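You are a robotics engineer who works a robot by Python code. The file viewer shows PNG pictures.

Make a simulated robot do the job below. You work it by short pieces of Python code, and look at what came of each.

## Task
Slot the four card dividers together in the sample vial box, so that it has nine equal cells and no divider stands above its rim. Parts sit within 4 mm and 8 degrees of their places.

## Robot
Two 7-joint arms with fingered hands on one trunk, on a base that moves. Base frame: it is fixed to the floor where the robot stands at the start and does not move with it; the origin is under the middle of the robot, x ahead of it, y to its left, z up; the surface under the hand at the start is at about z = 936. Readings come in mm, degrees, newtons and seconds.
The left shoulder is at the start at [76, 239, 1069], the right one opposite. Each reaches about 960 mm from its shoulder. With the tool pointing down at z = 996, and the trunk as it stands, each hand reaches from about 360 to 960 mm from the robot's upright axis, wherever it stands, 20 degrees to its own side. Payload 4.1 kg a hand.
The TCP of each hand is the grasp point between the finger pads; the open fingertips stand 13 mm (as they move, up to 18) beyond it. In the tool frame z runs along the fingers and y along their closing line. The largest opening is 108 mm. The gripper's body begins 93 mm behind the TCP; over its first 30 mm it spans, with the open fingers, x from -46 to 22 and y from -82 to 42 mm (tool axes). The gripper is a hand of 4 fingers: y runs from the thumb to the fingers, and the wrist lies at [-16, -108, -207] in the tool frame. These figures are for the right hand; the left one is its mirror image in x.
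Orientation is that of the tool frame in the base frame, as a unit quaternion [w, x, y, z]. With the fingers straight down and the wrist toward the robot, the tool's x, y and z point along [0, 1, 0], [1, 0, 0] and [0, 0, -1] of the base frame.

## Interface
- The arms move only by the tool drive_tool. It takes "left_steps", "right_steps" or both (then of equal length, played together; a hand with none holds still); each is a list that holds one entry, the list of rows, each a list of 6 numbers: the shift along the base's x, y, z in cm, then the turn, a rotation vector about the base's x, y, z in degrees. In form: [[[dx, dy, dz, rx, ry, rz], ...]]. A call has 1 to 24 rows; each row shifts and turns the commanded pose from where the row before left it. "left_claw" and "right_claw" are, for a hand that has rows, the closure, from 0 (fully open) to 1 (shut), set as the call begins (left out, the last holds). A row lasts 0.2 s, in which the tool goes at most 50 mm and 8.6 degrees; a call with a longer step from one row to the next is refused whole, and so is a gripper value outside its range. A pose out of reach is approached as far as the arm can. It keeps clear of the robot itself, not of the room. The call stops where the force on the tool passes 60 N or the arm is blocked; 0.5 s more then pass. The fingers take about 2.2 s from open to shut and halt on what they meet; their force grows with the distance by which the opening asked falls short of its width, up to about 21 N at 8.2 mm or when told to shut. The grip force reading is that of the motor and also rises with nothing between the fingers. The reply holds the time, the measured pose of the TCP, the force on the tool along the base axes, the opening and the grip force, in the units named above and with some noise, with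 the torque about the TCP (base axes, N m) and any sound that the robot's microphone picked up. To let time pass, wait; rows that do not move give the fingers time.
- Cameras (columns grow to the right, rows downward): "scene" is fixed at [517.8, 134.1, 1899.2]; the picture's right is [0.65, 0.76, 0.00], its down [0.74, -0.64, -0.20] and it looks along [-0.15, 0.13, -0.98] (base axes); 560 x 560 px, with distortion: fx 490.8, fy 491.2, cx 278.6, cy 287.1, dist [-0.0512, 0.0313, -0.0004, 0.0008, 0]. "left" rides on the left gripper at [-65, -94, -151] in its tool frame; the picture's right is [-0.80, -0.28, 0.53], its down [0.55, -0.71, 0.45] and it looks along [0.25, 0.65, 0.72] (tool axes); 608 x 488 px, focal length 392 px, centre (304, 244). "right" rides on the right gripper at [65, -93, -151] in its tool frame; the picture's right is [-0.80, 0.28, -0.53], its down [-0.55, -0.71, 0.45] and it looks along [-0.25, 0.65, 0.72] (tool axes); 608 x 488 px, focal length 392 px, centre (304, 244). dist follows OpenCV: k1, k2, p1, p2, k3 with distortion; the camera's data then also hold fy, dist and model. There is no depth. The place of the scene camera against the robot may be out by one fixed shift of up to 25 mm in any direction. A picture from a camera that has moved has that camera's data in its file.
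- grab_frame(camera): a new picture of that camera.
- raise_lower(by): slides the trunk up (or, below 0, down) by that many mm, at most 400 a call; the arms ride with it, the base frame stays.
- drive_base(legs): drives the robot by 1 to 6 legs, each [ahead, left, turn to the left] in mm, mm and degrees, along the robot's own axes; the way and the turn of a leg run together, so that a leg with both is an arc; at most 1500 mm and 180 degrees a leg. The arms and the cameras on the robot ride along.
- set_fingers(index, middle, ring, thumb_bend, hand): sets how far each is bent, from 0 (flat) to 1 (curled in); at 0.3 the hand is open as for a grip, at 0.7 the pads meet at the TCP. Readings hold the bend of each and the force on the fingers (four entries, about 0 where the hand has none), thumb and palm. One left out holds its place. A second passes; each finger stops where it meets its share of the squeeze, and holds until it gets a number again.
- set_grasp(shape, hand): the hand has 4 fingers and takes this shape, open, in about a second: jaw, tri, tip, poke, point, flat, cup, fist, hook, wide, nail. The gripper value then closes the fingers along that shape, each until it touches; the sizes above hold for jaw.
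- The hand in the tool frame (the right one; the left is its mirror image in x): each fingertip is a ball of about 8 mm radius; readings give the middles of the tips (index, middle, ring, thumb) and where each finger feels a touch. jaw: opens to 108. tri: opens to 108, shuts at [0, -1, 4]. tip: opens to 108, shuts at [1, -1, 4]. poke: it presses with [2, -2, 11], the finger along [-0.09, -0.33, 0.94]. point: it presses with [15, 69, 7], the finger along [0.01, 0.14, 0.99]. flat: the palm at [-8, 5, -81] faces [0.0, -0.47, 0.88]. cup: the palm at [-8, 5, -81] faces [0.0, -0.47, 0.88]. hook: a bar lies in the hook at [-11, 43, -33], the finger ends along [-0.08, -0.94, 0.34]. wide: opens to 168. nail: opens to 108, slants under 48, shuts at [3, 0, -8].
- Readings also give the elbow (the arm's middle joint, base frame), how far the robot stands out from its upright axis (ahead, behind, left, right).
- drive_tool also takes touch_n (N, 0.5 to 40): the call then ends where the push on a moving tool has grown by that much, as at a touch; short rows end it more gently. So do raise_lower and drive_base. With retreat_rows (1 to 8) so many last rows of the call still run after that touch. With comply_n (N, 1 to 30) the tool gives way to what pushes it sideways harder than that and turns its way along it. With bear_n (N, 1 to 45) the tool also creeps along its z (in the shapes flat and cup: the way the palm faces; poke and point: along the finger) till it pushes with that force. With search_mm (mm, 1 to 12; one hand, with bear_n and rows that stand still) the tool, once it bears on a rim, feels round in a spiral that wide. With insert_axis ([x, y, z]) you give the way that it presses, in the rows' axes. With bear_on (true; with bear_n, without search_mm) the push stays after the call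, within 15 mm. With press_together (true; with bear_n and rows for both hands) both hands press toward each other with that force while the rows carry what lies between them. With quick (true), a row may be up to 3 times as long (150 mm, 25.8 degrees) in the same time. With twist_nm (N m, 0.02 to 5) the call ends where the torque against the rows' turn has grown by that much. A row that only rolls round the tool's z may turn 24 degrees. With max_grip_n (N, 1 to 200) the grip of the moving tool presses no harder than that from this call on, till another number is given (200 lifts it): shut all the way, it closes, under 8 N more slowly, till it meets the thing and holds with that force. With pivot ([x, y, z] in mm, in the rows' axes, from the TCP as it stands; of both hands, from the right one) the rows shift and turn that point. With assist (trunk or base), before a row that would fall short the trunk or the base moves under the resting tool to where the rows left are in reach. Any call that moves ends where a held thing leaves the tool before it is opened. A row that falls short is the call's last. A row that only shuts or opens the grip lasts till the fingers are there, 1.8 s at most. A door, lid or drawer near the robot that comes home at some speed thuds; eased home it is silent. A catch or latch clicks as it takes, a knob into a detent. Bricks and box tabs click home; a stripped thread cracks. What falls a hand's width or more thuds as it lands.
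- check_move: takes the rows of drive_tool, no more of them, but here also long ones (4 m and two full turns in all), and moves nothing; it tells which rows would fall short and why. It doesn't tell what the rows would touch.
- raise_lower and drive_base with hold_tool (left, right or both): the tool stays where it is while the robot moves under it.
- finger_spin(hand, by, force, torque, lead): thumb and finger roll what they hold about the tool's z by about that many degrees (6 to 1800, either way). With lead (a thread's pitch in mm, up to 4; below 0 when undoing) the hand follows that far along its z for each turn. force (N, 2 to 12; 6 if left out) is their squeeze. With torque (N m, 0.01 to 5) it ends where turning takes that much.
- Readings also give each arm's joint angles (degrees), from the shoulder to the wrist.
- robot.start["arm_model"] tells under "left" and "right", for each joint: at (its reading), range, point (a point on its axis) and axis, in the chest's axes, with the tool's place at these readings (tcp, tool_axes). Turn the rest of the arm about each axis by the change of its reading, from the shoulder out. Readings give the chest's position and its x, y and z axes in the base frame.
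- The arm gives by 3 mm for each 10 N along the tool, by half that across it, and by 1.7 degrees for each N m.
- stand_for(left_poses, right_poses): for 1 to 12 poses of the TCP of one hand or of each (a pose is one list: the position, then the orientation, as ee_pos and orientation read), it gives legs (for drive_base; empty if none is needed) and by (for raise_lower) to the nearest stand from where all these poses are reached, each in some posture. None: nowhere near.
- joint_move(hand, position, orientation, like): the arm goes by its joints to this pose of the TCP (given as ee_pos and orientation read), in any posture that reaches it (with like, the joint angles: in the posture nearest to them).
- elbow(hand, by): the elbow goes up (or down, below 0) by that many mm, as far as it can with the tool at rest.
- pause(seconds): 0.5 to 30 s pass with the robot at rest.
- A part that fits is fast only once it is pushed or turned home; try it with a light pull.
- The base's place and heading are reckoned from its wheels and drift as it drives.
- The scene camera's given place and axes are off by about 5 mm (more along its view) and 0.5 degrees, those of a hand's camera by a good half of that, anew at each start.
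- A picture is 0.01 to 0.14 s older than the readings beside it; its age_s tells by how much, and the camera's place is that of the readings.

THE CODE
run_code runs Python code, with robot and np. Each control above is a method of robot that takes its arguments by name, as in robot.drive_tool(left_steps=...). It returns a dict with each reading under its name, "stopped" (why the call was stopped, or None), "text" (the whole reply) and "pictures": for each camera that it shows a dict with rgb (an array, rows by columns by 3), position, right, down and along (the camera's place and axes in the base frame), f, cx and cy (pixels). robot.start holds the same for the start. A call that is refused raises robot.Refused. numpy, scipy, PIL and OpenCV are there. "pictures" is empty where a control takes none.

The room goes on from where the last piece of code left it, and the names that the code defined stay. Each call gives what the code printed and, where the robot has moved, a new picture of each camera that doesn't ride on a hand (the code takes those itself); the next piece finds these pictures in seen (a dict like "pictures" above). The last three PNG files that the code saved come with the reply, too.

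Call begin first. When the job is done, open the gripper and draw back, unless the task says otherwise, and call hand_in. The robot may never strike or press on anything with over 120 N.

Request:
begin()

```text
The code runs in /workdir/runs/start0.
clock: 0.0
left_ee_pos: [472.0, 480.7, 1210.9]
left_orientation: [0.0, 0.707, 0.707, -0.001]
left_wrist_force: [-0.1, -0.5, 0.3]
left_wrist_torque: [-0.01, 0.03, -0.04]
left_grip_width: 107.5
left_gripper_force: 0.1
left_shape: jaw
left_bend: [0.3, 0.3, 0.3, 0.3]
left_finger forces: [0.0, 0.0, 0.1, 0.0, 0.0, 0.0]
left_fingertips: [[-9.0, 60.8, 3.2], [9.4, 61.9, 3.6], [28.0, 61.7, -0.3], [6.6, -61.1, 2.9]]
left_joint angles: [16.8, 111.3, 24.9, 109.7, 107.4, -86.9, 31.8]
left_elbow: [92.6, 588.4, 1226.6]
right_ee_pos: [527.0, -36.1, 1278.3]
right_orientation: [0.001, 0.707, 0.707, -0.001]
right_wrist_force: [0.1, -0.5, -0.5]
right_wrist_torque: [0.0, -0.03, -0.02]
right_grip_width: 107.6
right_gripper_force: 0.0
right_shape: jaw
right_bend: [0.3, 0.3, 0.3, 0.3]
right_finger forces: [0.1, 0.1, 0.0, 0.0, 0.0, 0.1]
right_fingertips: [[9.9, 60.9, 3.4], [-10.2, 62.5, 3.9], [-28.3, 62.1, 0.1], [-7.8, -61.3, 2.6]]
right_joint angles: [113.4, 46.1, -46.1, 106.4, 90.9, -115.3, 84.0]
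right_elbow: [399.6, -343.5, 1296.1]
trunk travel left (down, up): [-575.0, 365.0]
robot x, y, heading: [-1.9, -1.6, 0.1]
stands out: [609.0, 289.0, 671.0, 413.0]
chest position: [2.2, 1.0, 1068.2]
chest axes: [[1.0, 0.0, -0.0031], [0.0, 1.0, -0.0016], [0.0031, 0.0016, 1.0]]
at 0 s; pictures: scene
```

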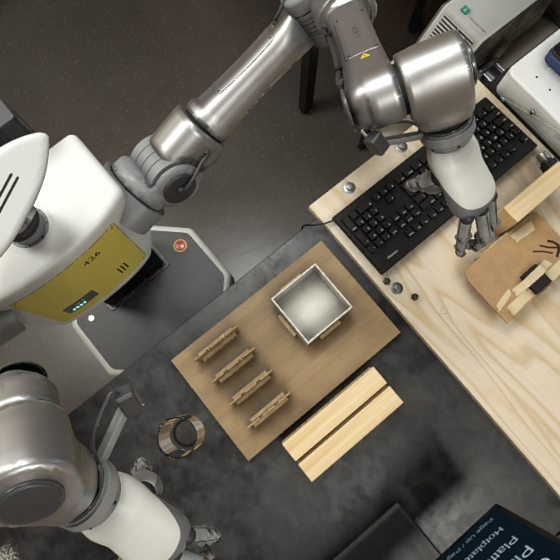

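```python
import numpy as np, cv2
from PIL import Image
print(robot.start.keys())
print(robot.start['arm_model'])
for c in ['scene','left','right']:
    r=robot.grab_frame(camera=c)
    p=r['pictures'][c]
    print(c,{k:v for k,v in p.items() if k!='rgb'})
    if c=='scene':
        Image.fromarray(p['rgb'][220:500,150:430]).resize((1120,1120),Image.LANCZOS).save('scene_z.png')
    else: Image.fromarray(p['rgb']).save(c+'.png')
print(r['text'])
```

```text
dict_keys(['stopped', 'text', 'clock', 'left_ee_pos', 'left_orientation', 'left_wrist_force', 'left_wrist_torque', 'left_grip_width', 'left_gripper_force', 'left_shape', 'left_bend', 'left_finger forces', 'left_fingertips', 'left_joint angles', 'left_elbow', 'right_ee_pos', 'right_orientation', 'right_wrist_force', 'right_wrist_torque', 'right_grip_width', 'right_gripper_force', 'right_shape', 'right_bend', 'right_finger forces', 'right_fingertips', 'right_joint angles', 'right_elbow', 'trunk travel left (down, up)', 'robot x, y, heading', 'stands out', 'chest position', 'chest axes', 'pictures', 'arm_model'])
{'left': {'at': [16.83, 111.3, 24.95, 109.7, 107.4, -86.89, 31.81], 'range': [[-66.0, 170.0], [-23.0, 147.0], [-147.0, 147.0], [2.0, 144.0], [-164.0, 164.0], [-115.0, 115.0], [-172.0, 172.0]], 'point': [[66.7, 163.9, 0.8], [73.0, 237.2, 1.8], [70.5, 344.3, 43.4], [88.1, 586.9, 160.1], [170.2, 556.5, 227.2], [356.4, 493.5, 353.6], [389.7, 493.6, 309.8]], 'axis': [[0.0009, -0.9549, -0.2971], [0.9563, -0.086, 0.2794], [0.0219, -0.932, -0.3618], [0.6677, 0.2829, -0.6885], [-0.7079, 0.5274, -0.4698], [-0.4193, -0.8491, -0.3213], [-0.6059, -0.0018, 0.7956]], 'slides': [False, False, False, False, False, False, False], 'tcp': [465.7, 477.7, 147.2], 'tool_axes': [[0.0, 1.0, 0.0023], [1.0, 0.0, 0.0051], [0.0051, 0.0023,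 -1.0]]}, 'right': {'at': [113.39, 46.09, -46.13, 106.36, 90.88, -115.31, 84.04], 'range': [[-66.0, 170.0], [-23.0, 147.0], [-147.0, 147.0], [2.0, 144.0], [-164.0, 164.0], [-115.0, 115.0], [-172.0, 172.0]], 'point': [[66.7, -167.4, 0.2], [86.6, -232.1, 29.2], [178.7, -273.4, 84.0], [395.1, -343.6, 229.2], [400.2, -252.2, 290.6], [410.3, -57.3, 419.3], [443.7, -57.2, 375.6]], 'axis': [[-0.0009, -0.9558, 0.294], [0.3996, -0.2698, -0.8761], [0.8021, -0.3598, 0.4767], [-0.5957, -0.4245, 0.6819], [-0.1847, 0.8986, 0.3981], [0.7908, -0.1046, 0.603], [0.6065, 0.0012, -0.7951]], 'slides': [False, False, False, False, False, False, False], 'tcp': [519.7, -40.8, 213.0], 'tool_axes': [[-0.0001, 1.0, 0.0014], [1.0, 0.0001, 0.0058], [0.0058, 0.0014, -1.0]]}}
scene {'position': array([ 517.8,  134.1, 1899.2]), 'right': array([0.6532, 0.7572, 0.    ]), 'down': array([ 0.742 , -0.6402, -0.1989]), 'along': array([-0.1506,  0.1299, -0.98  ]), 'f': 490.8, 'cx': 278.6, 'cy': 287.1, 'fy': 491.2, 'dist': array([-0.0512,  0.0313, -0.0004,  0.0008,  0.    ]), 'model': 'radial', 'age_s': 0.128}
left {'position': array([ 379.8,  417. , 1360.9]), 'right': array([-0.2847, -0.798 , -0.5311]), 'down': array([-0.7067,  0.5491, -0.4464]), 'along': array([ 0.6478,  0.2482, -0.7202]), 'f': 392.1, 'cx': 304.0, 'cy': 244.0, 'age_s': 0.048}
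right {'position': array([ 434. ,   29.6, 1430.2]), 'right': array([ 0.2838, -0.7968,  0.5336]), 'down': array([-0.706 , -0.5502, -0.4459]), 'along': array([ 0.6489, -0.2501, -0.7186]), 'f': 392.1, 'cx': 304.0, 'cy': 244.0, 'age_s': 0.041}
taken
at 0 s; pictures: scene_z.png, left.png, right.png
```

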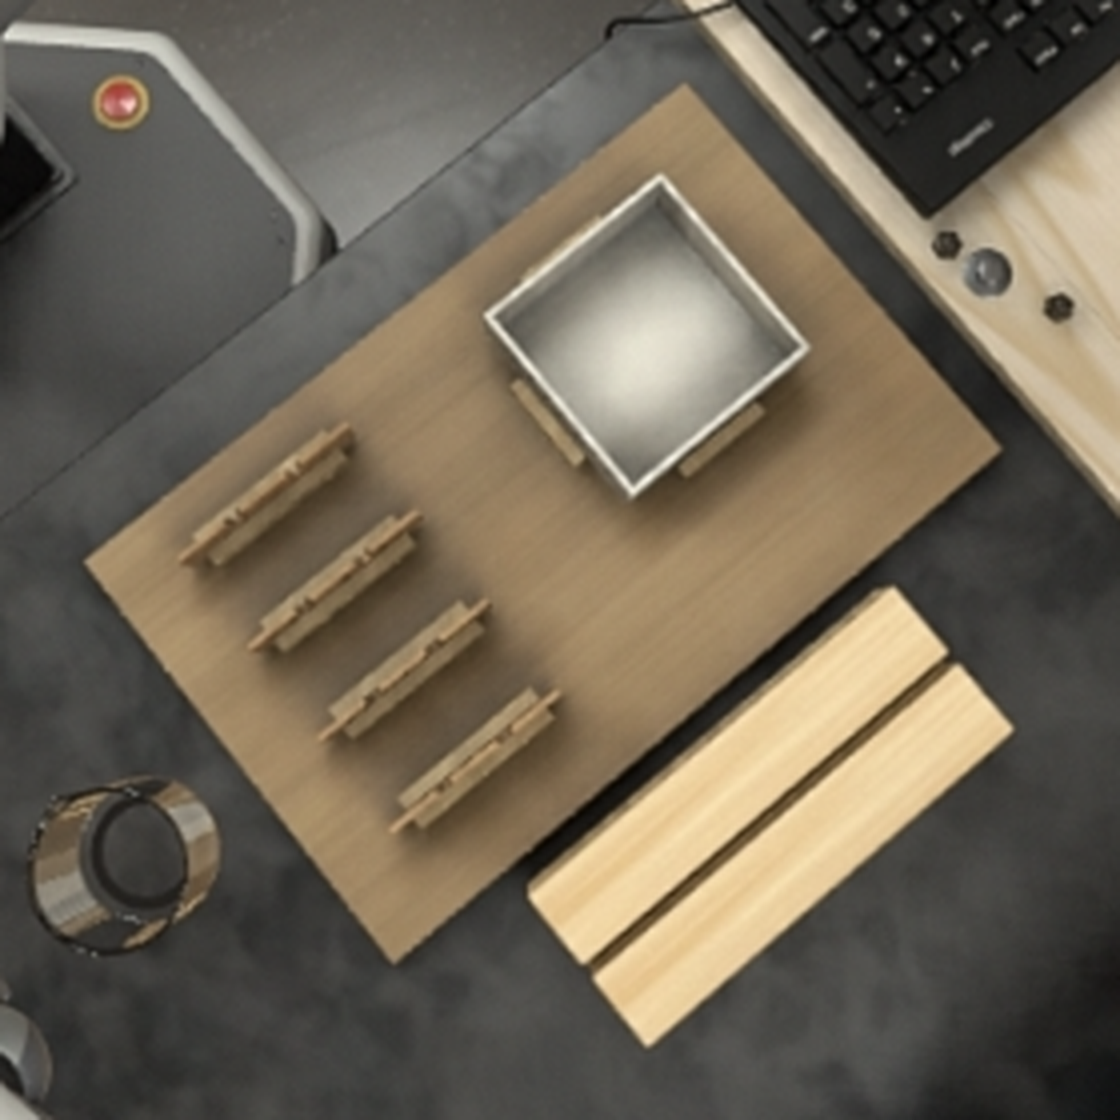

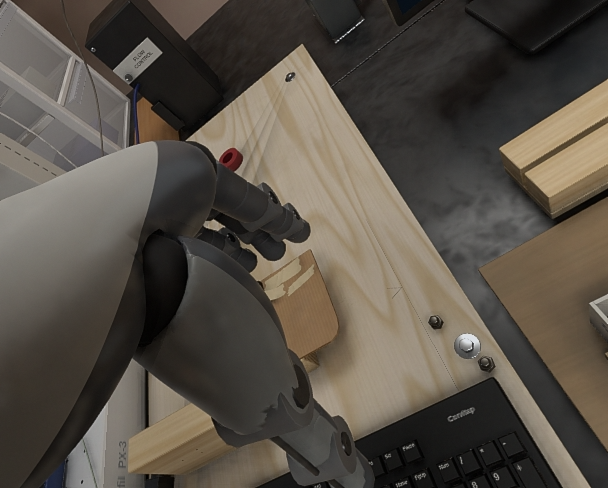

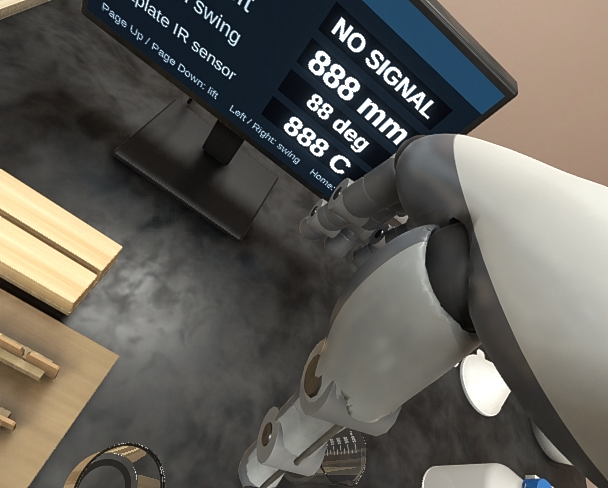

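```python
from scipy.spatial.transform import Rotation as Rot
def ray(p,u,v):
    f=p['f']; fy=p.get('fy',f)
    if 'dist' in p:
        K=np.array([[f,0,p['cx']],[0,fy,p['cy']],[0,0,1]])
        x,y=cv2.undistortPoints(np.array([[[u,v]]],float),K,np.array(p['dist']))[0,0]
    else:
        x=(u-p['cx'])/f; y=(v-p['cy'])/fy
    d=np.array(p['along'])+x*np.array(p['right'])+y*np.array(p['down'])
    return d/np.linalg.norm(d)
def onz(p,u,v,z):
    d=ray(p,u,v); o=np.array(p['position'])
    return o+d*(z-o[2])/d[2]
def proj(p,X):
    X=np.atleast_2d(np.array(X,float))-np.array(p['position'])
    M=np.array([p['right'],p['down'],p['along']]).T
    c=np.linalg.solve(M,X.T).T
    x=c[:,0]/c[:,2]; y=c[:,1]/c[:,2]
    if 'dist' in p:
        k1,k2,p1,p2,k3=p['dist']; r2=x*x+y*y; s=1+k1*r2+k2*r2*r2+k3*r2**3
        x,y=x*s+2*p1*x*y+p2*(r2+2*x*x), y*s+p1*(r2+2*y*y)+2*p2*x*y
    return np.stack([p['cx']+p['f']*x,p['cy']+p.get('fy',p['f'])*y],1)
S0=robot.grab_frame(camera='scene')['pictures']['scene']
def zp(u,v): return (150+(u+.5)/4-.5,220+(v+.5)/4-.5)
for n,(u,v),z in [('boardc',(85,563),940),('boardc',(686,84),940),('boardc',(1001,450),940),('boardc',(394,965),940),
  ('box',(486,316),990),('box',(661,175),990),('box',(810,348),990),('box',(632,497),990),
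  ('d1',(181,560),990),('d1',(350,427),990),('d2',(250,648),990),('d2',(420,514),990),('d3',(320,738),990),('d3',(491,604),990),('d4',(391,829),990),('d4',(561,694),990),
  ('glass',(140,850),936),('glasstop',(110,870),1040),('wood',(528,890),980),('wood',(893,587),980),('wood',(1013,729),980),('wood',(650,1047),980)]:
    print(n,onz(S0,*zp(u,v),z).round(1))
```

```text
boardc [343.6   7.9 940. ]
boardc [353.9 389.7 940. ]
boardc [594.2 382.6 940. ]
boardc [584.2   1.3 940. ]
box [385.6 229.5 990. ]
box [388.4 337.2 990. ]
box [496.5 334.7 990. ]
box [494.1 225.3 990. ]
d1 [380.5  49.  990. ]
d1 [384.1 147.4 990. ]
d2 [432.   47.8 990. ]
d2 [436.1 146.1 990. ]
d3 [483.6  46.4 990. ]
d3 [488.6 144.2 990. ]
d4 [535.1  45.  990. ]
d4 [540.  141.9 990. ]
glass [465.9 -57.2 936. ]
glasstop [ 469.6  -51.4 1040. ]
wood [596.1  73.7 980. ]
wood [604.4 290.4 980. ]
wood [687.9 288.2 980. ]
wood [682.8  70.5 980. ]
at 0 s; pictures: none, as the robot has not moved
```

```python
ST={'r':robot.start}
def q2R(q): return Rot.from_quat([q[1],q[2],q[3],q[0]])
def R2q(R):
    q=R.as_quat(); return [q[3],q[0],q[1],q[2]]
RD=Rot.from_matrix(np.array([[0,1,0],[1,0,0],[0,0,-1]]).T)
def Rz(a): return Rot.from_euler('z',a,degrees=True)
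def Rx(a): return Rot.from_euler('x',a,degrees=True)
def Ry(a): return Rot.from_euler('y',a,degrees=True)
def upd(r):
    ST['r']={**ST['r'],**r}; return r
def pose(h):
    r=ST['r']; return np.array(r[h+'_ee_pos'],float), q2R(r[h+'_orientation'])
def show(h,r=None):
    r=r or ST['r']
    p,R=np.array(r[h+'_ee_pos']),q2R(r[h+'_orientation'])
    print(h,'t',r['clock'],'p',p,'rv',(R*RD.inv()).as_rotvec(degrees=True).round(1),'F',r[h+'_wrist_force'],'T',r[h+'_wrist_torque'],'w',r[h+'_grip_width'],'gf',r[h+'_gripper_force'],'stop',r['stopped'])
def mkrows(h,p=None,R=None,step=30,astep=6,nmin=1):
    p0,R0=pose(h)
    d=np.zeros(3) if p is None else np.array(p,float)-p0
    rv=np.zeros(3) if R is None else (R*R0.inv()).as_rotvec(degrees=True)
    n=int(max(nmin,np.ceil(np.linalg.norm(d)/step),np.ceil(np.linalg.norm(rv)/astep)))
    return [list(map(float,list(d/n/10)+list(rv/n)))]*n
def go(h,p=None,R=None,step=30,astep=6,claw=None,quiet=False,**kw):
    rows=mkrows(h,p,R,step,astep)
    for i in range(0,len(rows),24):
        a={h+'_steps':[rows[i:i+24]]}
        if claw is not None: a[h+'_claw']=claw
        r=upd(robot.drive_tool(**a,**kw))
        if r['stopped']: break
    if not quiet: show(h,r)
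    return r
def chk(h,p=None,R=None):
    rows=mkrows(h,p,R,40,8)
    r=robot.check_move(**{h+'_steps':[rows[:24]]}); print(r['text'])
def grab(c,name=None,scale=1):
    r=robot.grab_frame(camera=c); p=r['pictures'][c]
    if name:
        im=Image.fromarray(p['rgb'])
        if scale!=1: im=im.resize((int(im.width*scale),int(im.height*scale)),Image.LANCZOS)
        im.save(name+'.png')
    return p
chk('left',[420,330,1130],RD)
r=go('left',[420,330,1130],RD)
print(r['text'])
L1=grab('left','left',2)
```

```text
every row is in reach
left fingertips at the last pose, as now bent (base frame): [[481.0, 321.0, 1127.0], [482.0, 340.0, 1127.0], [481.0, 358.0, 1131.0], [358.0, 337.0, 1128.0]]
left t 2.4 p [ 419.9  334.6 1130.9] rv [-0.1  0.1  0. ] F [0.7, 0.2, -0.2] T [0.0, -0.01, 0.04] w 107.5 gf 0.1 stop None
clock: 2.4
left_ee_pos: [419.9, 334.6, 1130.9]
left_orientation: [0.0, 0.707, 0.707, -0.001]
left_wrist_force: [0.7, 0.2, -0.2]
left_wrist_torque: [0.0, -0.01, 0.04]
left_grip_width: 107.5
left_gripper_force: 0.1
left_shape: jaw
left_bend: [0.3, 0.3, 0.3, 0.3]
left_finger forces: [0.1, 0.0, 0.0, 0.0, 0.0, 0.0]
left_fingertips: [[-9.0, 60.8, 3.2], [9.4, 61.9, 3.6], [28.0, 61.7, -0.3], [6.6, -61.1, 2.9]]
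left_joint angles: [18.9, 110.6, 26.8, 139.7, 106.2, -81.5, 61.3]
left_elbow: [93.1, 591.7, 1224.5]
right_ee_pos: [527.0, -36.4, 1278.5]
right_orientation: [0.001, 0.707, 0.707, -0.002]
right_wrist_force: [0.4, -0.1, 0.4]
right_wrist_torque: [0.01, 0.0, -0.01]
right_grip_width: 107.6
right_gripper_force: 0.0
right_shape: jaw
right_bend: [0.3, 0.3, 0.3, 0.3]
right_finger forces: [0.1, 0.0, 0.0, 0.0, 0.1, 0.0]
right_fingertips: [[9.9, 60.9, 3.4], [-10.2, 62.5, 3.9], [-28.3, 62.1, 0.1], [-7.8, -61.3, 2.6]]
right_joint angles: [113.4, 46.0, -46.2, 106.2, 90.9, -115.4, 83.9]
right_elbow: [398.0, -340.7, 1296.7]
left joints allow a turn about the tool's z of: [140.0, -120.0]
trunk travel left (down, up): [-575.0, 365.0]
robot x, y, heading: [-1.9, -1.6, 0.1]
stands out: [609.0, 289.0, 669.0, 413.0]
chest position: [2.0, 0.7, 1068.2]
chest axes: [[1.0, 0.0, -0.0029], [0.0, 1.0, -0.0013], [0.0029, 0.0013, 1.0]]
at 2 s; pictures: scene, left.png
```

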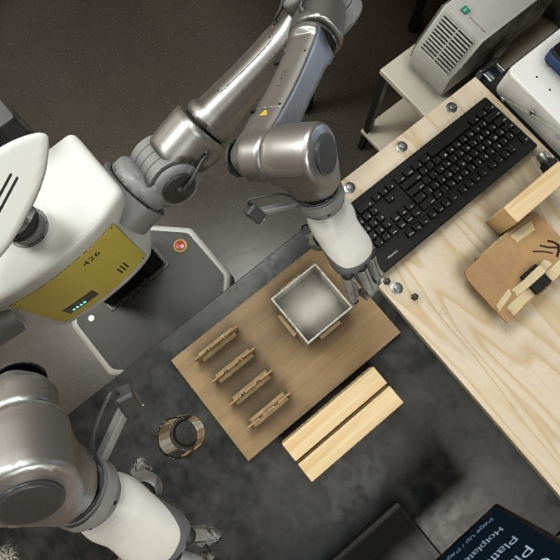

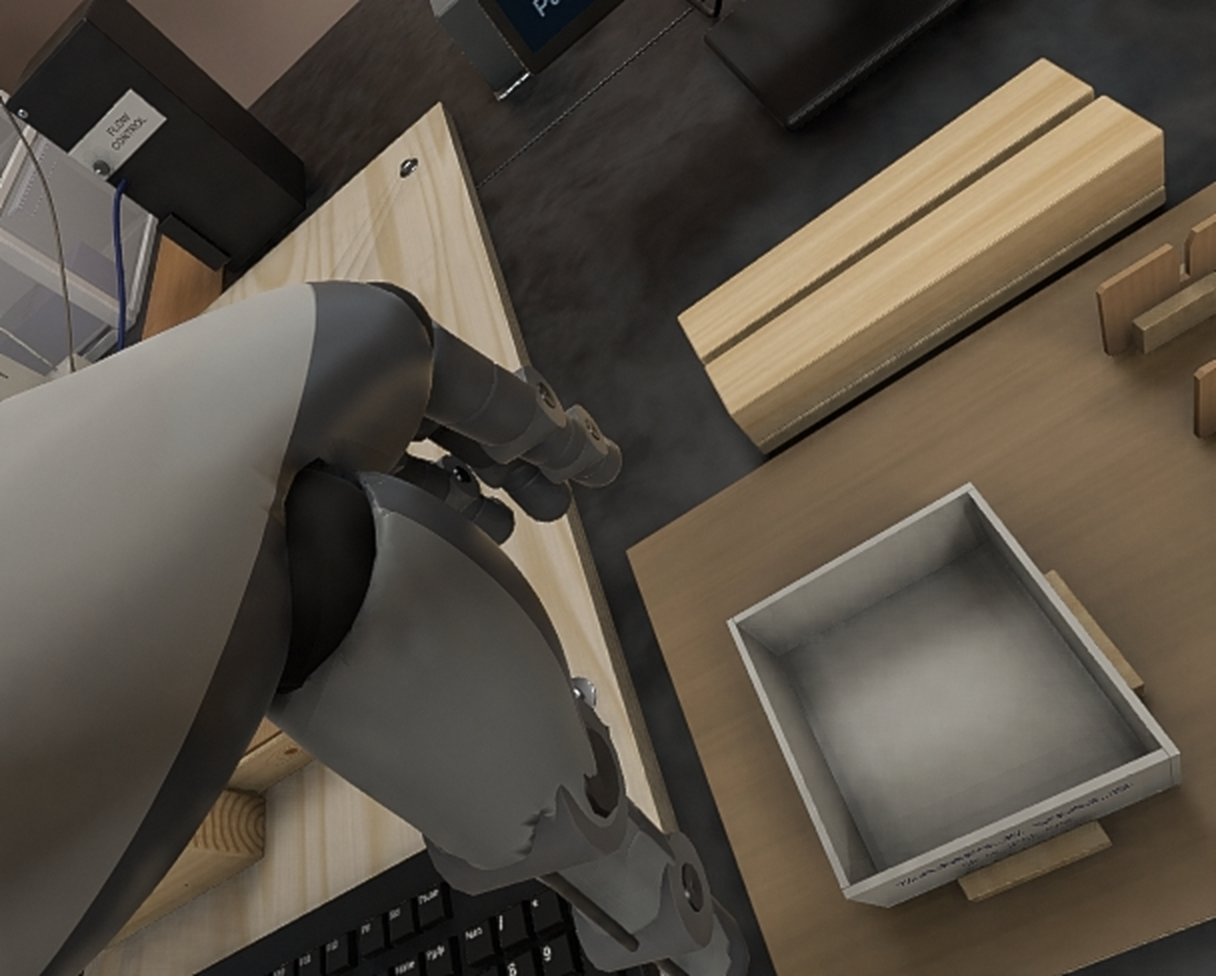

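```python
print({k:v for k,v in L1.items() if k!='rgb'})
r=upd(robot.pause(seconds=0.5)); show('left')
L1=grab('left')
r=go('left',[400,240,1110],RD); r=upd(robot.pause(seconds=0.5)); show('left')
L2=grab('left','left2',2)
r=go('left',[380,150,1100],RD); r=upd(robot.pause(seconds=0.5)); show('left')
L3=grab('left','left3',2)
```

```text
{'position': array([ 326.6,  269.8, 1280.2]), 'right': array([-0.284 , -0.7994, -0.5295]), 'down': array([-0.7064,  0.5479, -0.4482]), 'along': array([ 0.6484,  0.2468, -0.7202]), 'f': 392.1, 'cx': 304.0, 'cy': 244.0, 'age_s': 0.038}
left t 2.9 p [ 419.9  334.7 1130.8] rv [-0.1  0.1  0. ] F [-0.9, -1.3, 1.2] T [-0.01, 0.0, 0.01] w 107.5 gf 0.2 stop None
left t 4.3 p [ 406.2  265.3 1116.9] rv [ 0.3 -0.2 -0.2] F [0.2, 0.9, 0.0] T [0.02, 0.04, 0.02] w 107.5 gf 0.1 stop None
left t 4.8 p [ 405.6  265.4 1117.3] rv [ 0.3 -0.2 -0.2] F [-0.3, 0.4, -0.4] T [0.0, 0.01, 0.0] w 107.5 gf 0.1 stop None
left t 5.9 p [ 405.8  253.2 1116.4] rv [-0.1  0.1 -0.2] F [0.3, 0.0, -0.8] T [0.0, -0.03, 0.03] w 107.5 gf 0.1 stop None
left t 6.4 p [ 405.7  253.2 1116.4] rv [-0.1  0.1 -0.2] F [-0.4, 0.9, -1.1] T [0.03, 0.01, 0.02] w 107.5 gf 0.0 stop None
at 6 s; pictures: scene, left2.png, left3.png
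```

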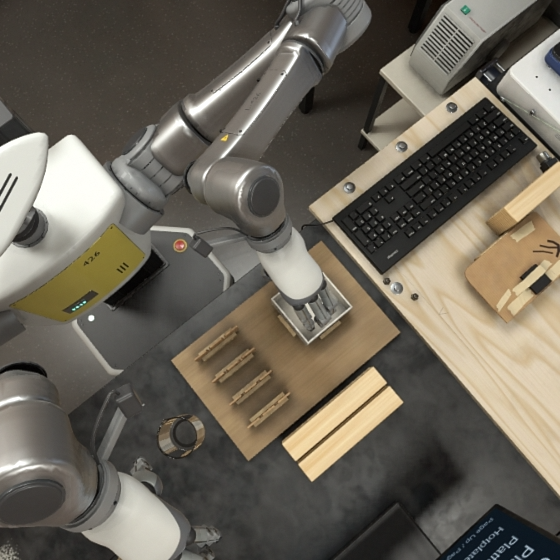

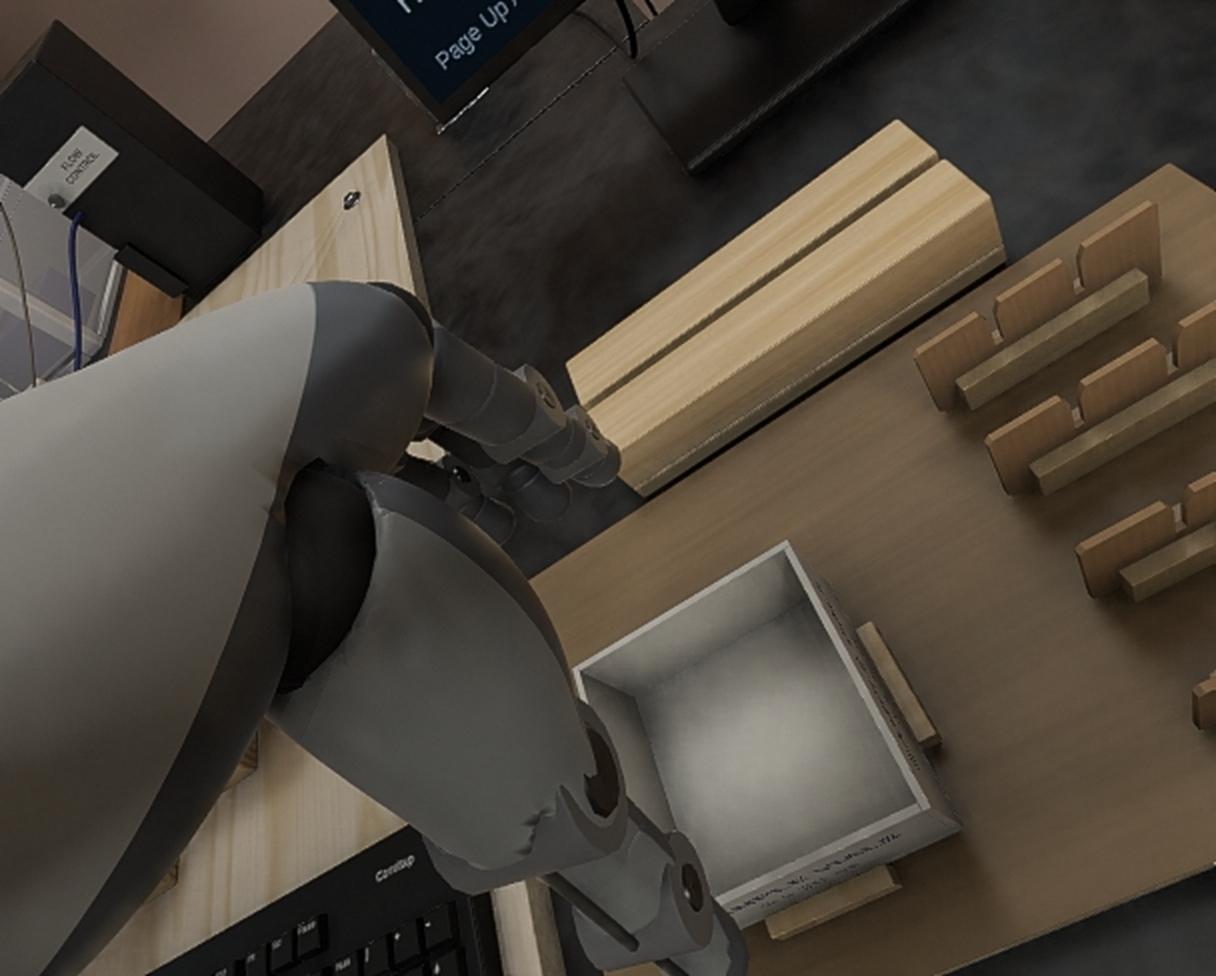

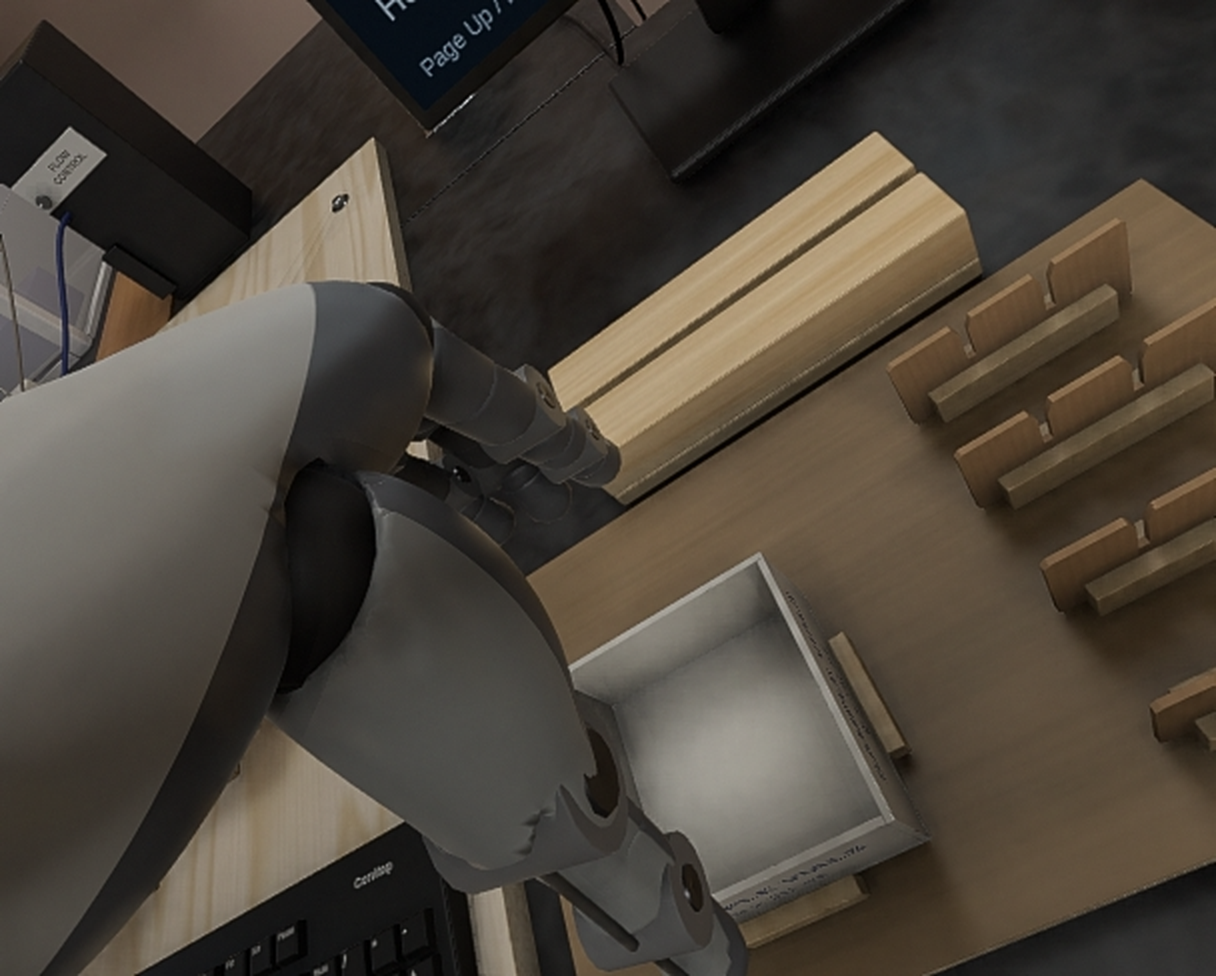

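```python
print(r['text'])
chk('left',[380,150,1100],RD)
q=R2q(RD)
print(robot.stand_for(left_poses=[[380,96,980]+q,[540,96,980]+q,[441,281,980]+q,[380,96,1100]+q])['text'])
```

```text
clock: 6.4
left_ee_pos: [405.7, 253.2, 1116.4]
left_orientation: [0.0, 0.708, 0.706, -0.001]
left_wrist_force: [-0.4, 0.9, -1.1]
left_mean force: [-0.08, -0.01, 0.07]
left_wrist_torque: [0.03, 0.01, 0.02]
left_grip_width: 107.5
left_gripper_force: 0.0
left_shape: jaw
left_bend: [0.3, 0.3, 0.3, 0.3]
left_finger forces: [0.1, 0.0, 0.1, 0.0, 0.0, 0.1]
left_fingertips: [[-9.0, 60.8, 3.2], [9.4, 61.9, 3.6], [28.0, 61.7, -0.3], [6.6, -61.1, 2.9]]
left_joint angles: [-42.1, 119.4, 88.6, 144.1, 103.1, -80.5, 76.5]
left_elbow: [130.2, 560.5, 1260.6]
right_ee_pos: [527.1, -36.4, 1278.5]
right_orientation: [0.001, 0.707, 0.707, -0.002]
right_wrist_force: [-0.2, 0.1, 0.3]
right_mean force: [0.17, 0.27, -0.14]
right_wrist_torque: [0.02, 0.0, -0.01]
right_grip_width: 107.6
right_gripper_force: 0.1
right_shape: jaw
right_bend: [0.3, 0.3, 0.3, 0.3]
right_finger forces: [0.0, 0.1, 0.0, 0.1, 0.1, 0.1]
right_fingertips: [[9.9, 60.9, 3.4], [-10.2, 62.5, 3.9], [-28.3, 62.1, 0.1], [-7.8, -61.3, 2.6]]
right_joint angles: [113.4, 46.0, -46.2, 106.3, 90.9, -115.3, 84.0]
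right_elbow: [398.0, -340.7, 1296.7]
trunk travel left (down, up): [-575.0, 365.0]
robot x, y, heading: [-1.9, -1.6, 0.1]
stands out: [609.0, 289.0, 639.0, 413.0]
chest position: [4.0, 0.6, 1068.9]
chest axes: [[1.0, 0.0, -0.0029], [0.0, 1.0, -0.0011], [0.0029, 0.0011, 1.0]]
left hand would fall short: row 1, 2, 3 (row 1: joint 4 at its end (1 is at the shoulder); short by 30.0 mm and 0.0 degrees; another posture of the arm reaches the last pose; with assist the robot looks for a place from which the rows are in reach)
left fingertips at the last pose, as now bent (base frame): [[438.0, 143.0, 1096.0], [439.0, 162.0, 1096.0], [439.0, 180.0, 1100.0], [316.0, 158.0, 1098.0]]
legs: []
by: 0.0
at 6 s; pictures: scene
```

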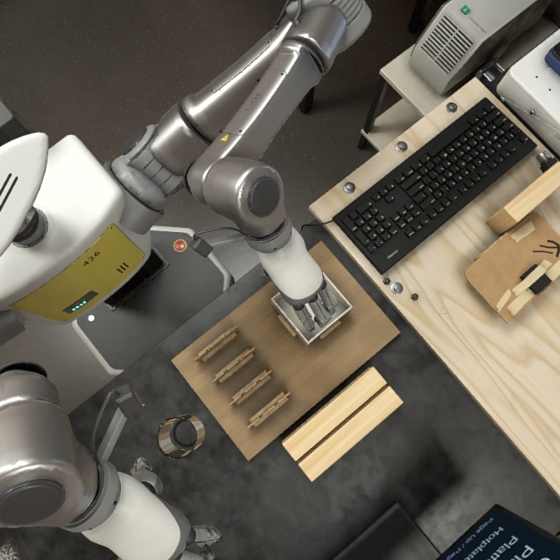

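```python
from scipy.optimize import least_squares
AM=robot.start['arm_model']
def fk(h,q):
    m=AM[h]; R=np.eye(3); t=np.zeros(3); pts=[]
    for i in range(7):
        a=np.array(m['axis'][i]); a=a/np.linalg.norm(a); p=np.array(m['point'][i])
        pts.append(R@p+t)
        Ri=Rot.from_rotvec(a*np.radians(q[i]-m['at'][i])).as_matrix()
        t=R@(p-Ri@p)+t; R=R@Ri
    return R@np.array(m['tcp'])+t, R@np.array(m['tool_axes']).T, pts
def ik(h,p,R,q0,chest,w=0.02):
    m=AM[h]; rg=np.array(m['range']); q0=np.clip(np.array(q0,float),rg[:,0]+1.1,rg[:,1]-1.1)
    def f(q):
        P,M,_=fk(h,q)
        return np.r_[P+chest-p, 5*Rot.from_matrix(M@R.as_matrix().T).as_rotvec(degrees=True), w*(q-q0)]
    s=least_squares(f,q0,bounds=(rg[:,0]+1,rg[:,1]-1))
    return s.x,np.linalg.norm(s.fun[:6])
qL=[16.8, 111.3, 24.9, 109.7, 107.4, -86.9, 31.8]
for chest in [np.array([-150,100,1068.]),np.array([-150,100,1250.]),np.array([-200,150,1200.])]:
    print(chest)
    for h,n,p,R in [('left','d1',[382,96,975],RD),('left','d4',[538,96,975],RD),('left','box',[441,281,975],RD),('left','boxup',[441,281,1080],RD),('left','box-90',[441,281,975],Rz(-90)*RD),('left','ho',[400,chest[1],1200],Rx(-90)*RD),
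                    ('right','d1',[382,96,975],RD),('right','d4',[538,96,975],RD),('right','box',[441,281,975],RD),('right','box+90',[441,281,975],Rz(90)*RD),('right','ho',[400,chest[1],1200],Rx(90)*RD)]:
        q0=[50,70,0,100,90,-70,40]
        q,e=ik(h,np.array(p),R,q0,chest)
        print(h,n,q.round(0),round(e,1),(fk(h,q)[2][3]+chest).round(0))
```

```text
[-150.  100. 1068.]
left d1 [  79.   34.  -56.  131.   58. -114.   98.] 0.0 [ 308.  431. 1059.]
left d4 [  76.   28.  -51.  100.   46. -102.   72.] 0.0 [ 313.  397. 1032.]
left box [  60.   54.  -38.  131.   56. -105.   72.] 0.0 [ 226.  576. 1013.]
left boxup [  74.   56.  -35.  125.   69. -110.   72.] 0.0 [ 242.  566. 1093.]
left box-90 [ 58.  49. -20. 106. 102. -97. -25.] 0.0 [230. 565. 993.]
left ho [ 49.  19.  -9. 136.  45. -74. 110.] 0.0 [243. 409. 861.]
right d1 [  79.   35.  -56.  131.   58. -114.   98.] 0.0 [ 307. -238. 1058.]
right d4 [  76.   28.  -51.  101.   46. -102.   72.] 0.0 [ 312. -204. 1031.]
right box [  86.    8.  -58.   95.   46. -109.   89.] 0.0 [ 312.  -53. 1056.]
right box+90 [ 81.  14. -44.  87.  82. -82.  -8.] 0.0 [ 318. -106. 1037.]
right ho [ 49.  18.  -9. 136.  44. -75. 110.] 0.0 [ 244. -209.  861.]
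[-150.  100. 1250.]
left d1 [  51.   24.  -62.  125.   22. -111.   84.] 0.0 [ 241.  422. 1045.]
left d4 [ 58.  22. -57.  97.  27. -92.  71.] 0.0 [ 271.  398. 1086.]
left box [ 39.  45. -45. 127.  29. -94.  66.] 0.0 [ 165.  567. 1058.]
left boxup [  51.   50.  -41.  131.   44. -102.   70.] 0.0 [ 206.  576. 1134.]
left box-90 [ 43.  48. -31. 107.  91. -83. -37.] 0.0 [ 183.  577. 1094.]
left ho [ 22.  10. -13. 136.  42. -62.  85.] 0.0 [ 98. 383. 913.]
right d1 [  51.   25.  -62.  126.   22. -111.   84.] 0.0 [ 240. -229. 1044.]
right d4 [ 58.  23. -56.  98.  27. -92.  70.] 0.0 [ 270. -205. 1085.]
right box [  67.    3.  -67.   91.   26. -100.   87.] 0.0 [ 276.  -61. 1100.]
right box+90 [ 66.  12. -54.  86.  72. -70. -14.] 0.0 [ 291. -120. 1114.]
right ho [ 22.   9. -13. 136.  41. -62.  85.] 0.0 [  99. -183.  912.]
[-200.  150. 1200.]
left d1 [  62.   20.  -60.  114.   31. -108.   85.] 0.0 [ 233.  425. 1053.]
left d4 [ 69.  17. -57.  82.  33. -88.  69.] 0.0 [ 251.  389. 1093.]
left box [ 51.  40. -47. 119.  35. -97.  68.] 0.0 [ 179.  571. 1049.]
left boxup [  63.   44.  -44.  120.   48. -103.   70.] 0.0 [ 209.  573. 1126.]
left box-90 [ 54.  41. -32.  97.  90. -86. -35.] 0.0 [ 189.  574. 1071.]
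left ho [ 33.  13. -10. 129.  45. -62.  89.] 0.0 [113. 442. 905.]
right d1 [  55.   33.  -54.  125.   32. -107.   79.] 0.0 [ 202. -222. 1039.]
right d4 [ 63.  28. -52.  93.  34. -89.  64.] 0.0 [ 234. -179. 1076.]
right box [ 70.  10. -62.  93.  31. -99.  82.] 0.0 [ 246.  -50. 1083.]
right box+90 [ 69.  16. -47.  82.  79. -76. -21.] 0.0 [ 252.  -89. 1095.]
right ho [ 33.  12. -11. 129.  44. -62.  89.] 0.0 [ 114. -142.  904.]
at 6 s; pictures: none, as the robot has not moved
```

```python
S=grab('scene')
im=(255*(S['rgb']/255.)**0.65).astype(np.uint8)
im=cv2.resize(im,(1120,1120),interpolation=cv2.INTER_CUBIC)
for x in range(-800,401,200):
    for y in range(-400,1001,200):
        u,v=proj(S,[x,y,0])[0]*2
        if 0<u<1120 and 0<v<1120:
            cv2.circle(im,(int(u),int(v)),3,(255,0,0),-1); cv2.putText(im,f'{x},{y}',(int(u)+3,int(v)),0,0.4,(255,255,0),1)
Image.fromarray(im).save('floor.png')
```

```text
at 6 s; pictures: floor.png
```

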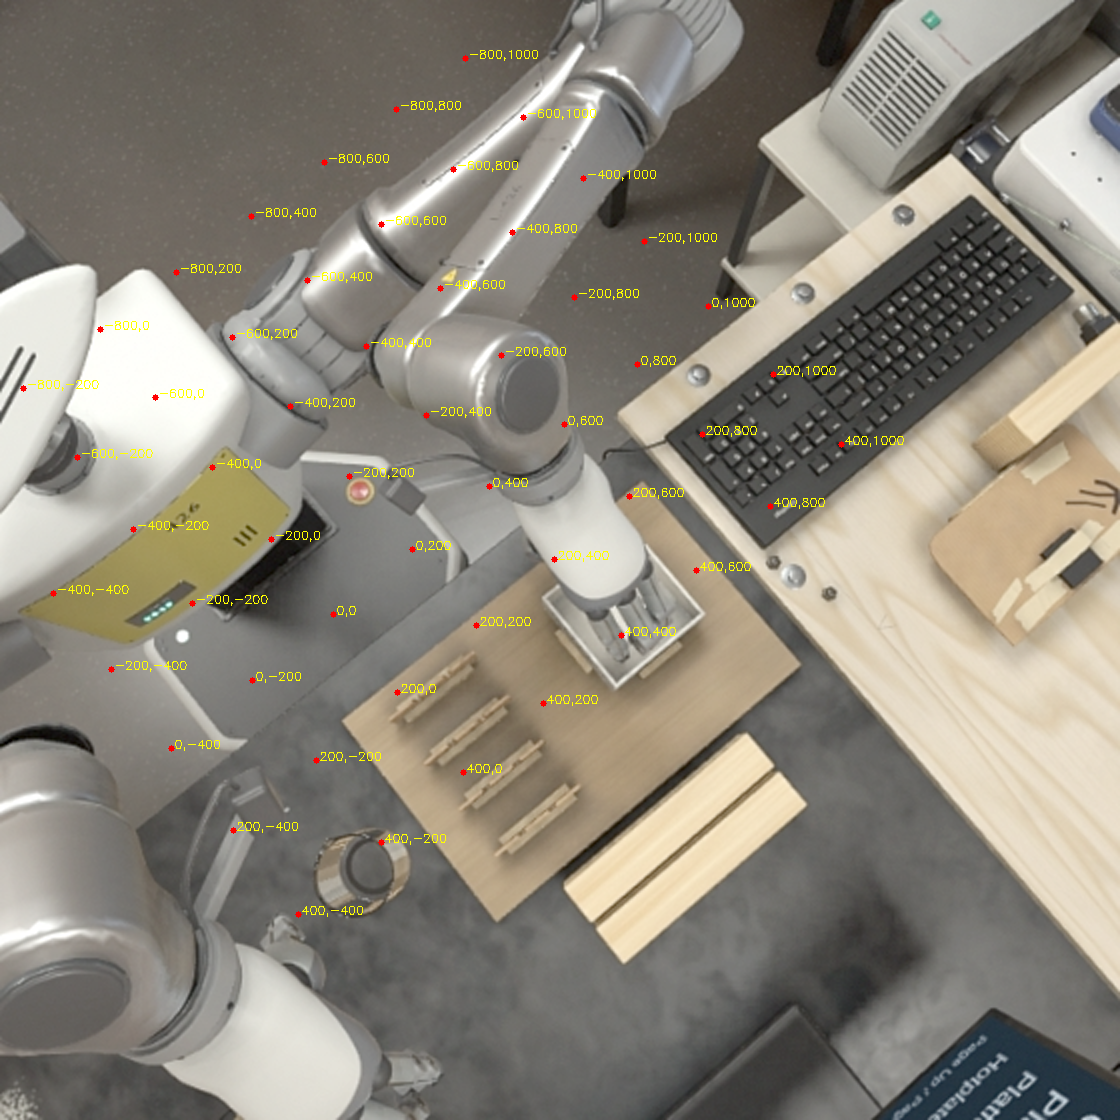

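```python
r=upd(robot.raise_lower(by=150)); show('left'); show('right')
r=upd(robot.drive_base(legs=[[-60,0,0]])); print(r['stopped'], r['robot x, y, heading'], r['clock'])
```

```text
left t 8.8 p [ 406.3  252.4 1265.7] rv [-0.1  0.1 -0.2] F [0.0, -0.7, 0.7] T [0.05, 0.01, 0.02] w 107.5 gf 0.0 stop None
right t 8.8 p [ 528.3  -36.6 1426.9] rv [-0.2  0.1  0. ] F [0.0, -0.5, -0.8] T [0.01, -0.01, 0.01] w 107.6 gf 0.1 stop None
None [-60.8, 2.7, 0.2] 10.3
at 10 s; pictures: scene
```

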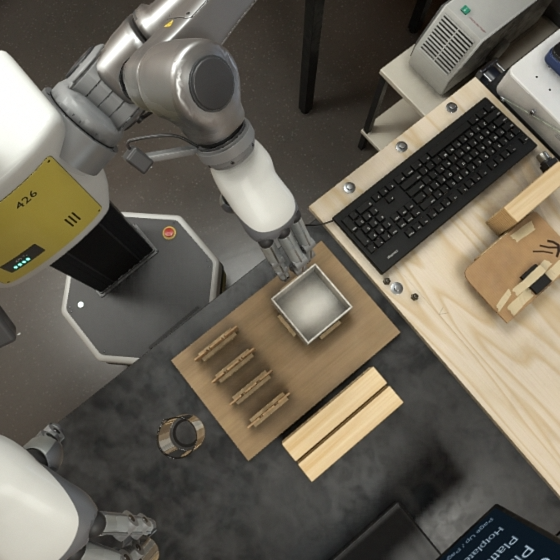

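```python
r=upd(robot.raise_lower(by=-150)); show('left'); show('right')
S1=grab('scene')
a=np.hstack([S0['rgb'][0:250,0:200],S1['rgb'][0:250,0:200]])
a=(255*(a/255.)**0.65).astype(np.uint8)
Image.fromarray(a).resize((1200,750),Image.LANCZOS).save('cmp.png')
```

```text
left t 12.7 p [ 344.   254.8 1117.4] rv [-0.1  0.1 -0.2] F [0.2, -0.7, 0.3] T [-0.01, -0.01, 0.0] w 107.3 gf 0.1 stop None
right t 12.7 p [ 466.9  -36.4 1277.7] rv [-0.2  0.1  0. ] F [0.4, -0.1, 0.1] T [-0.01, 0.0, -0.03] w 107.6 gf 0.1 stop None
at 13 s; pictures: scene, cmp.png
```

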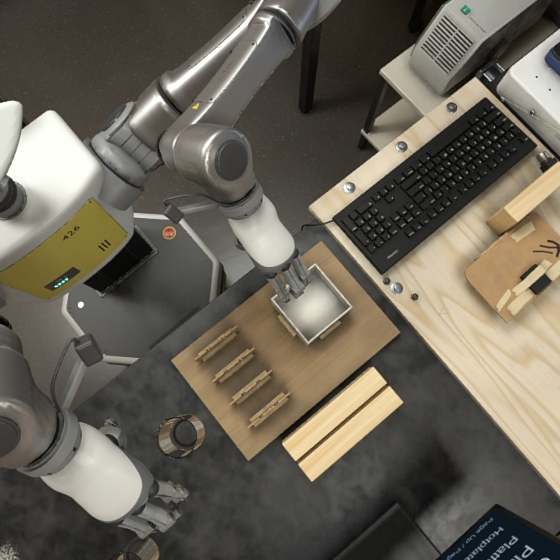

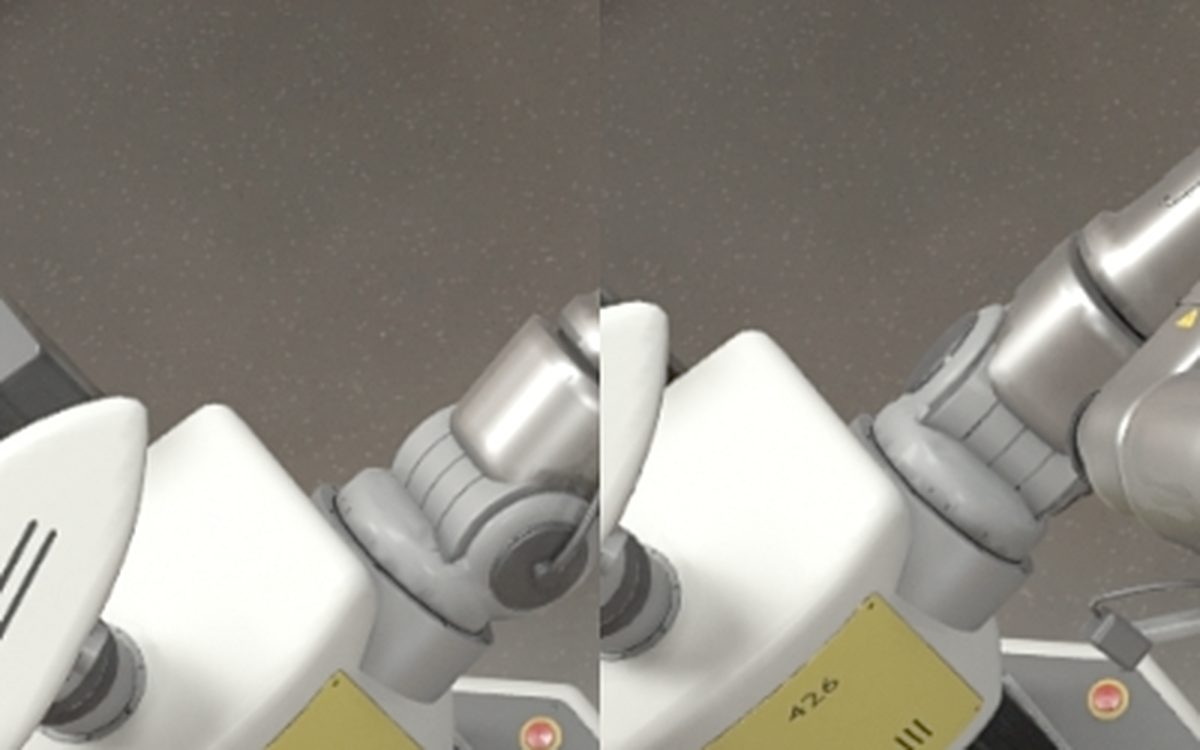

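```python
r=upd(robot.raise_lower(by=170)); 
r=upd(robot.drive_base(legs=[[-130,0,0],[0,130,0]])); print(r['text'])
```

```text
clock: 18.1
left_ee_pos: [216.7, 389.5, 1286.6]
left_orientation: [0.0, 0.708, 0.706, -0.002]
left_wrist_force: [-0.5, -0.3, -0.4]
left_wrist_torque: [-0.03, 0.01, 0.01]
left_grip_width: 107.3
left_gripper_force: 0.1
left_shape: jaw
left_bend: [0.3, 0.3, 0.3, 0.3]
left_finger forces: [0.1, 0.0, 0.1, 0.0, 0.0, 0.0]
left_fingertips: [[-9.0, 60.8, 3.2], [9.4, 61.9, 3.6], [28.0, 61.7, -0.3], [6.6, -61.1, 2.9]]
left_joint angles: [-42.6, 119.4, 89.4, 143.9, 103.4, -80.8, 76.4]
left_elbow: [-58.8, 695.0, 1430.6]
right_ee_pos: [338.8, 99.8, 1447.5]
right_orientation: [0.002, 0.706, 0.708, -0.002]
right_wrist_force: [0.2, 0.0, -0.5]
right_wrist_torque: [-0.04, -0.01, -0.02]
right_grip_width: 107.6
right_gripper_force: 0.0
right_shape: jaw
right_bend: [0.3, 0.3, 0.3, 0.3]
right_finger forces: [0.0, 0.0, 0.0, 0.0, 0.0, 0.0]
right_fingertips: [[9.9, 60.9, 3.4], [-10.2, 62.5, 3.9], [-28.3, 62.1, 0.1], [-7.8, -61.3, 2.6]]
right_joint angles: [113.6, 45.8, -46.2, 106.0, 90.9, -115.5, 83.9]
right_elbow: [207.5, -206.0, 1468.2]
trunk travel left (down, up): [-743.0, 197.0]
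robot x, y, heading: [-188.6, 131.2, 0.0]
stands out: [610.0, 289.0, 642.0, 409.0]
chest position: [-184.6, 135.7, 1237.1]
chest axes: [[1.0, 0.0009, -0.0032], [-0.0009, 1.0, -0.0028], [0.0032, 0.0028, 1.0]]
at 18 s; pictures: scene
```

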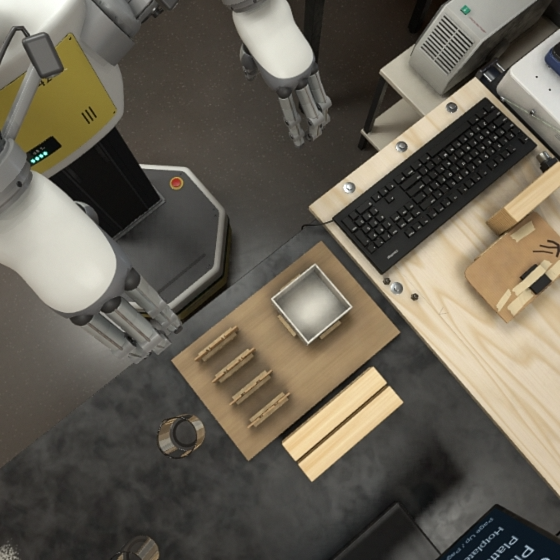

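```python
chk('left',[420,350,1150],RD); chk('right',[400,20,1150],RD)
r=go('left',[400,370,1250],RD); print(r['left_joint angles'],r['left_elbow'])
r=go('left',[420,350,1150],RD); print(r['left_joint angles'],r['left_elbow'])
r=go('right',[400,20,1150],RD); print(r['right_joint angles'],r['right_elbow'])
r=upd(robot.pause(seconds=0.5)); show('left'); show('right')
R1=grab('right','right',2); L4=grab('left','left',2)
```

```text
every row is in reach
left fingertips at the last pose, as now bent (base frame): [[480.0, 340.0, 1145.0], [481.0, 359.0, 1145.0], [481.0, 377.0, 1149.0], [358.0, 356.0, 1147.0]]
every row is in reach
right fingertips at the last pose, as now bent (base frame): [[459.0, 26.0, 1147.0], [460.0, 7.0, 1147.0], [460.0, -11.0, 1151.0], [337.0, 10.0, 1149.0]]
left t 20.4 p [ 399.6  369.3 1247.2] rv [-0.1  0.1 -0.2] F [0.3, 0.2, -0.5] T [0.0, 0.01, 0.01] w 107.3 gf 0.0 stop None
[-50.8, 138.4, 71.8, 120.2, 88.5, -62.7, 70.3] [43.3, 629.0, 1465.0]
left t 22.3 p [ 420.2  351.1 1152.9] rv [0.  0.  0.2] F [0.1, 0.1, 0.0] T [0.0, -0.03, 0.01] w 107.3 gf 0.0 stop None
[-56.8, 144.1, 62.6, 122.7, 73.3, -53.0, 83.3] [76.9, 610.5, 1452.7]
right t 25.7 p [ 399.1   21.1 1149. ] rv [-0.1  0.1  0. ] F [-0.7, -0.3, -0.4] T [0.02, 0.0, 0.0] w 107.6 gf 0.0 stop None
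[89.5, 60.6, -72.2, 131.8, 64.5, -86.7, 92.1] [199.7, -327.6, 1335.2]
left t 26.2 p [ 420.1  350.9 1152.9] rv [0.2 0.  0.2] F [0.8, -0.3, 0.7] T [-0.02, 0.01, -0.01] w 107.3 gf 0.1 stop None
right t 26.2 p [ 398.7   21.  1149.1] rv [-0.1  0.1  0. ] F [-0.1, 0.5, 0.4] T [-0.01, 0.02, -0.03] w 107.6 gf 0.0 stop None
at 26 s; pictures: scene, right.png, left.png
```

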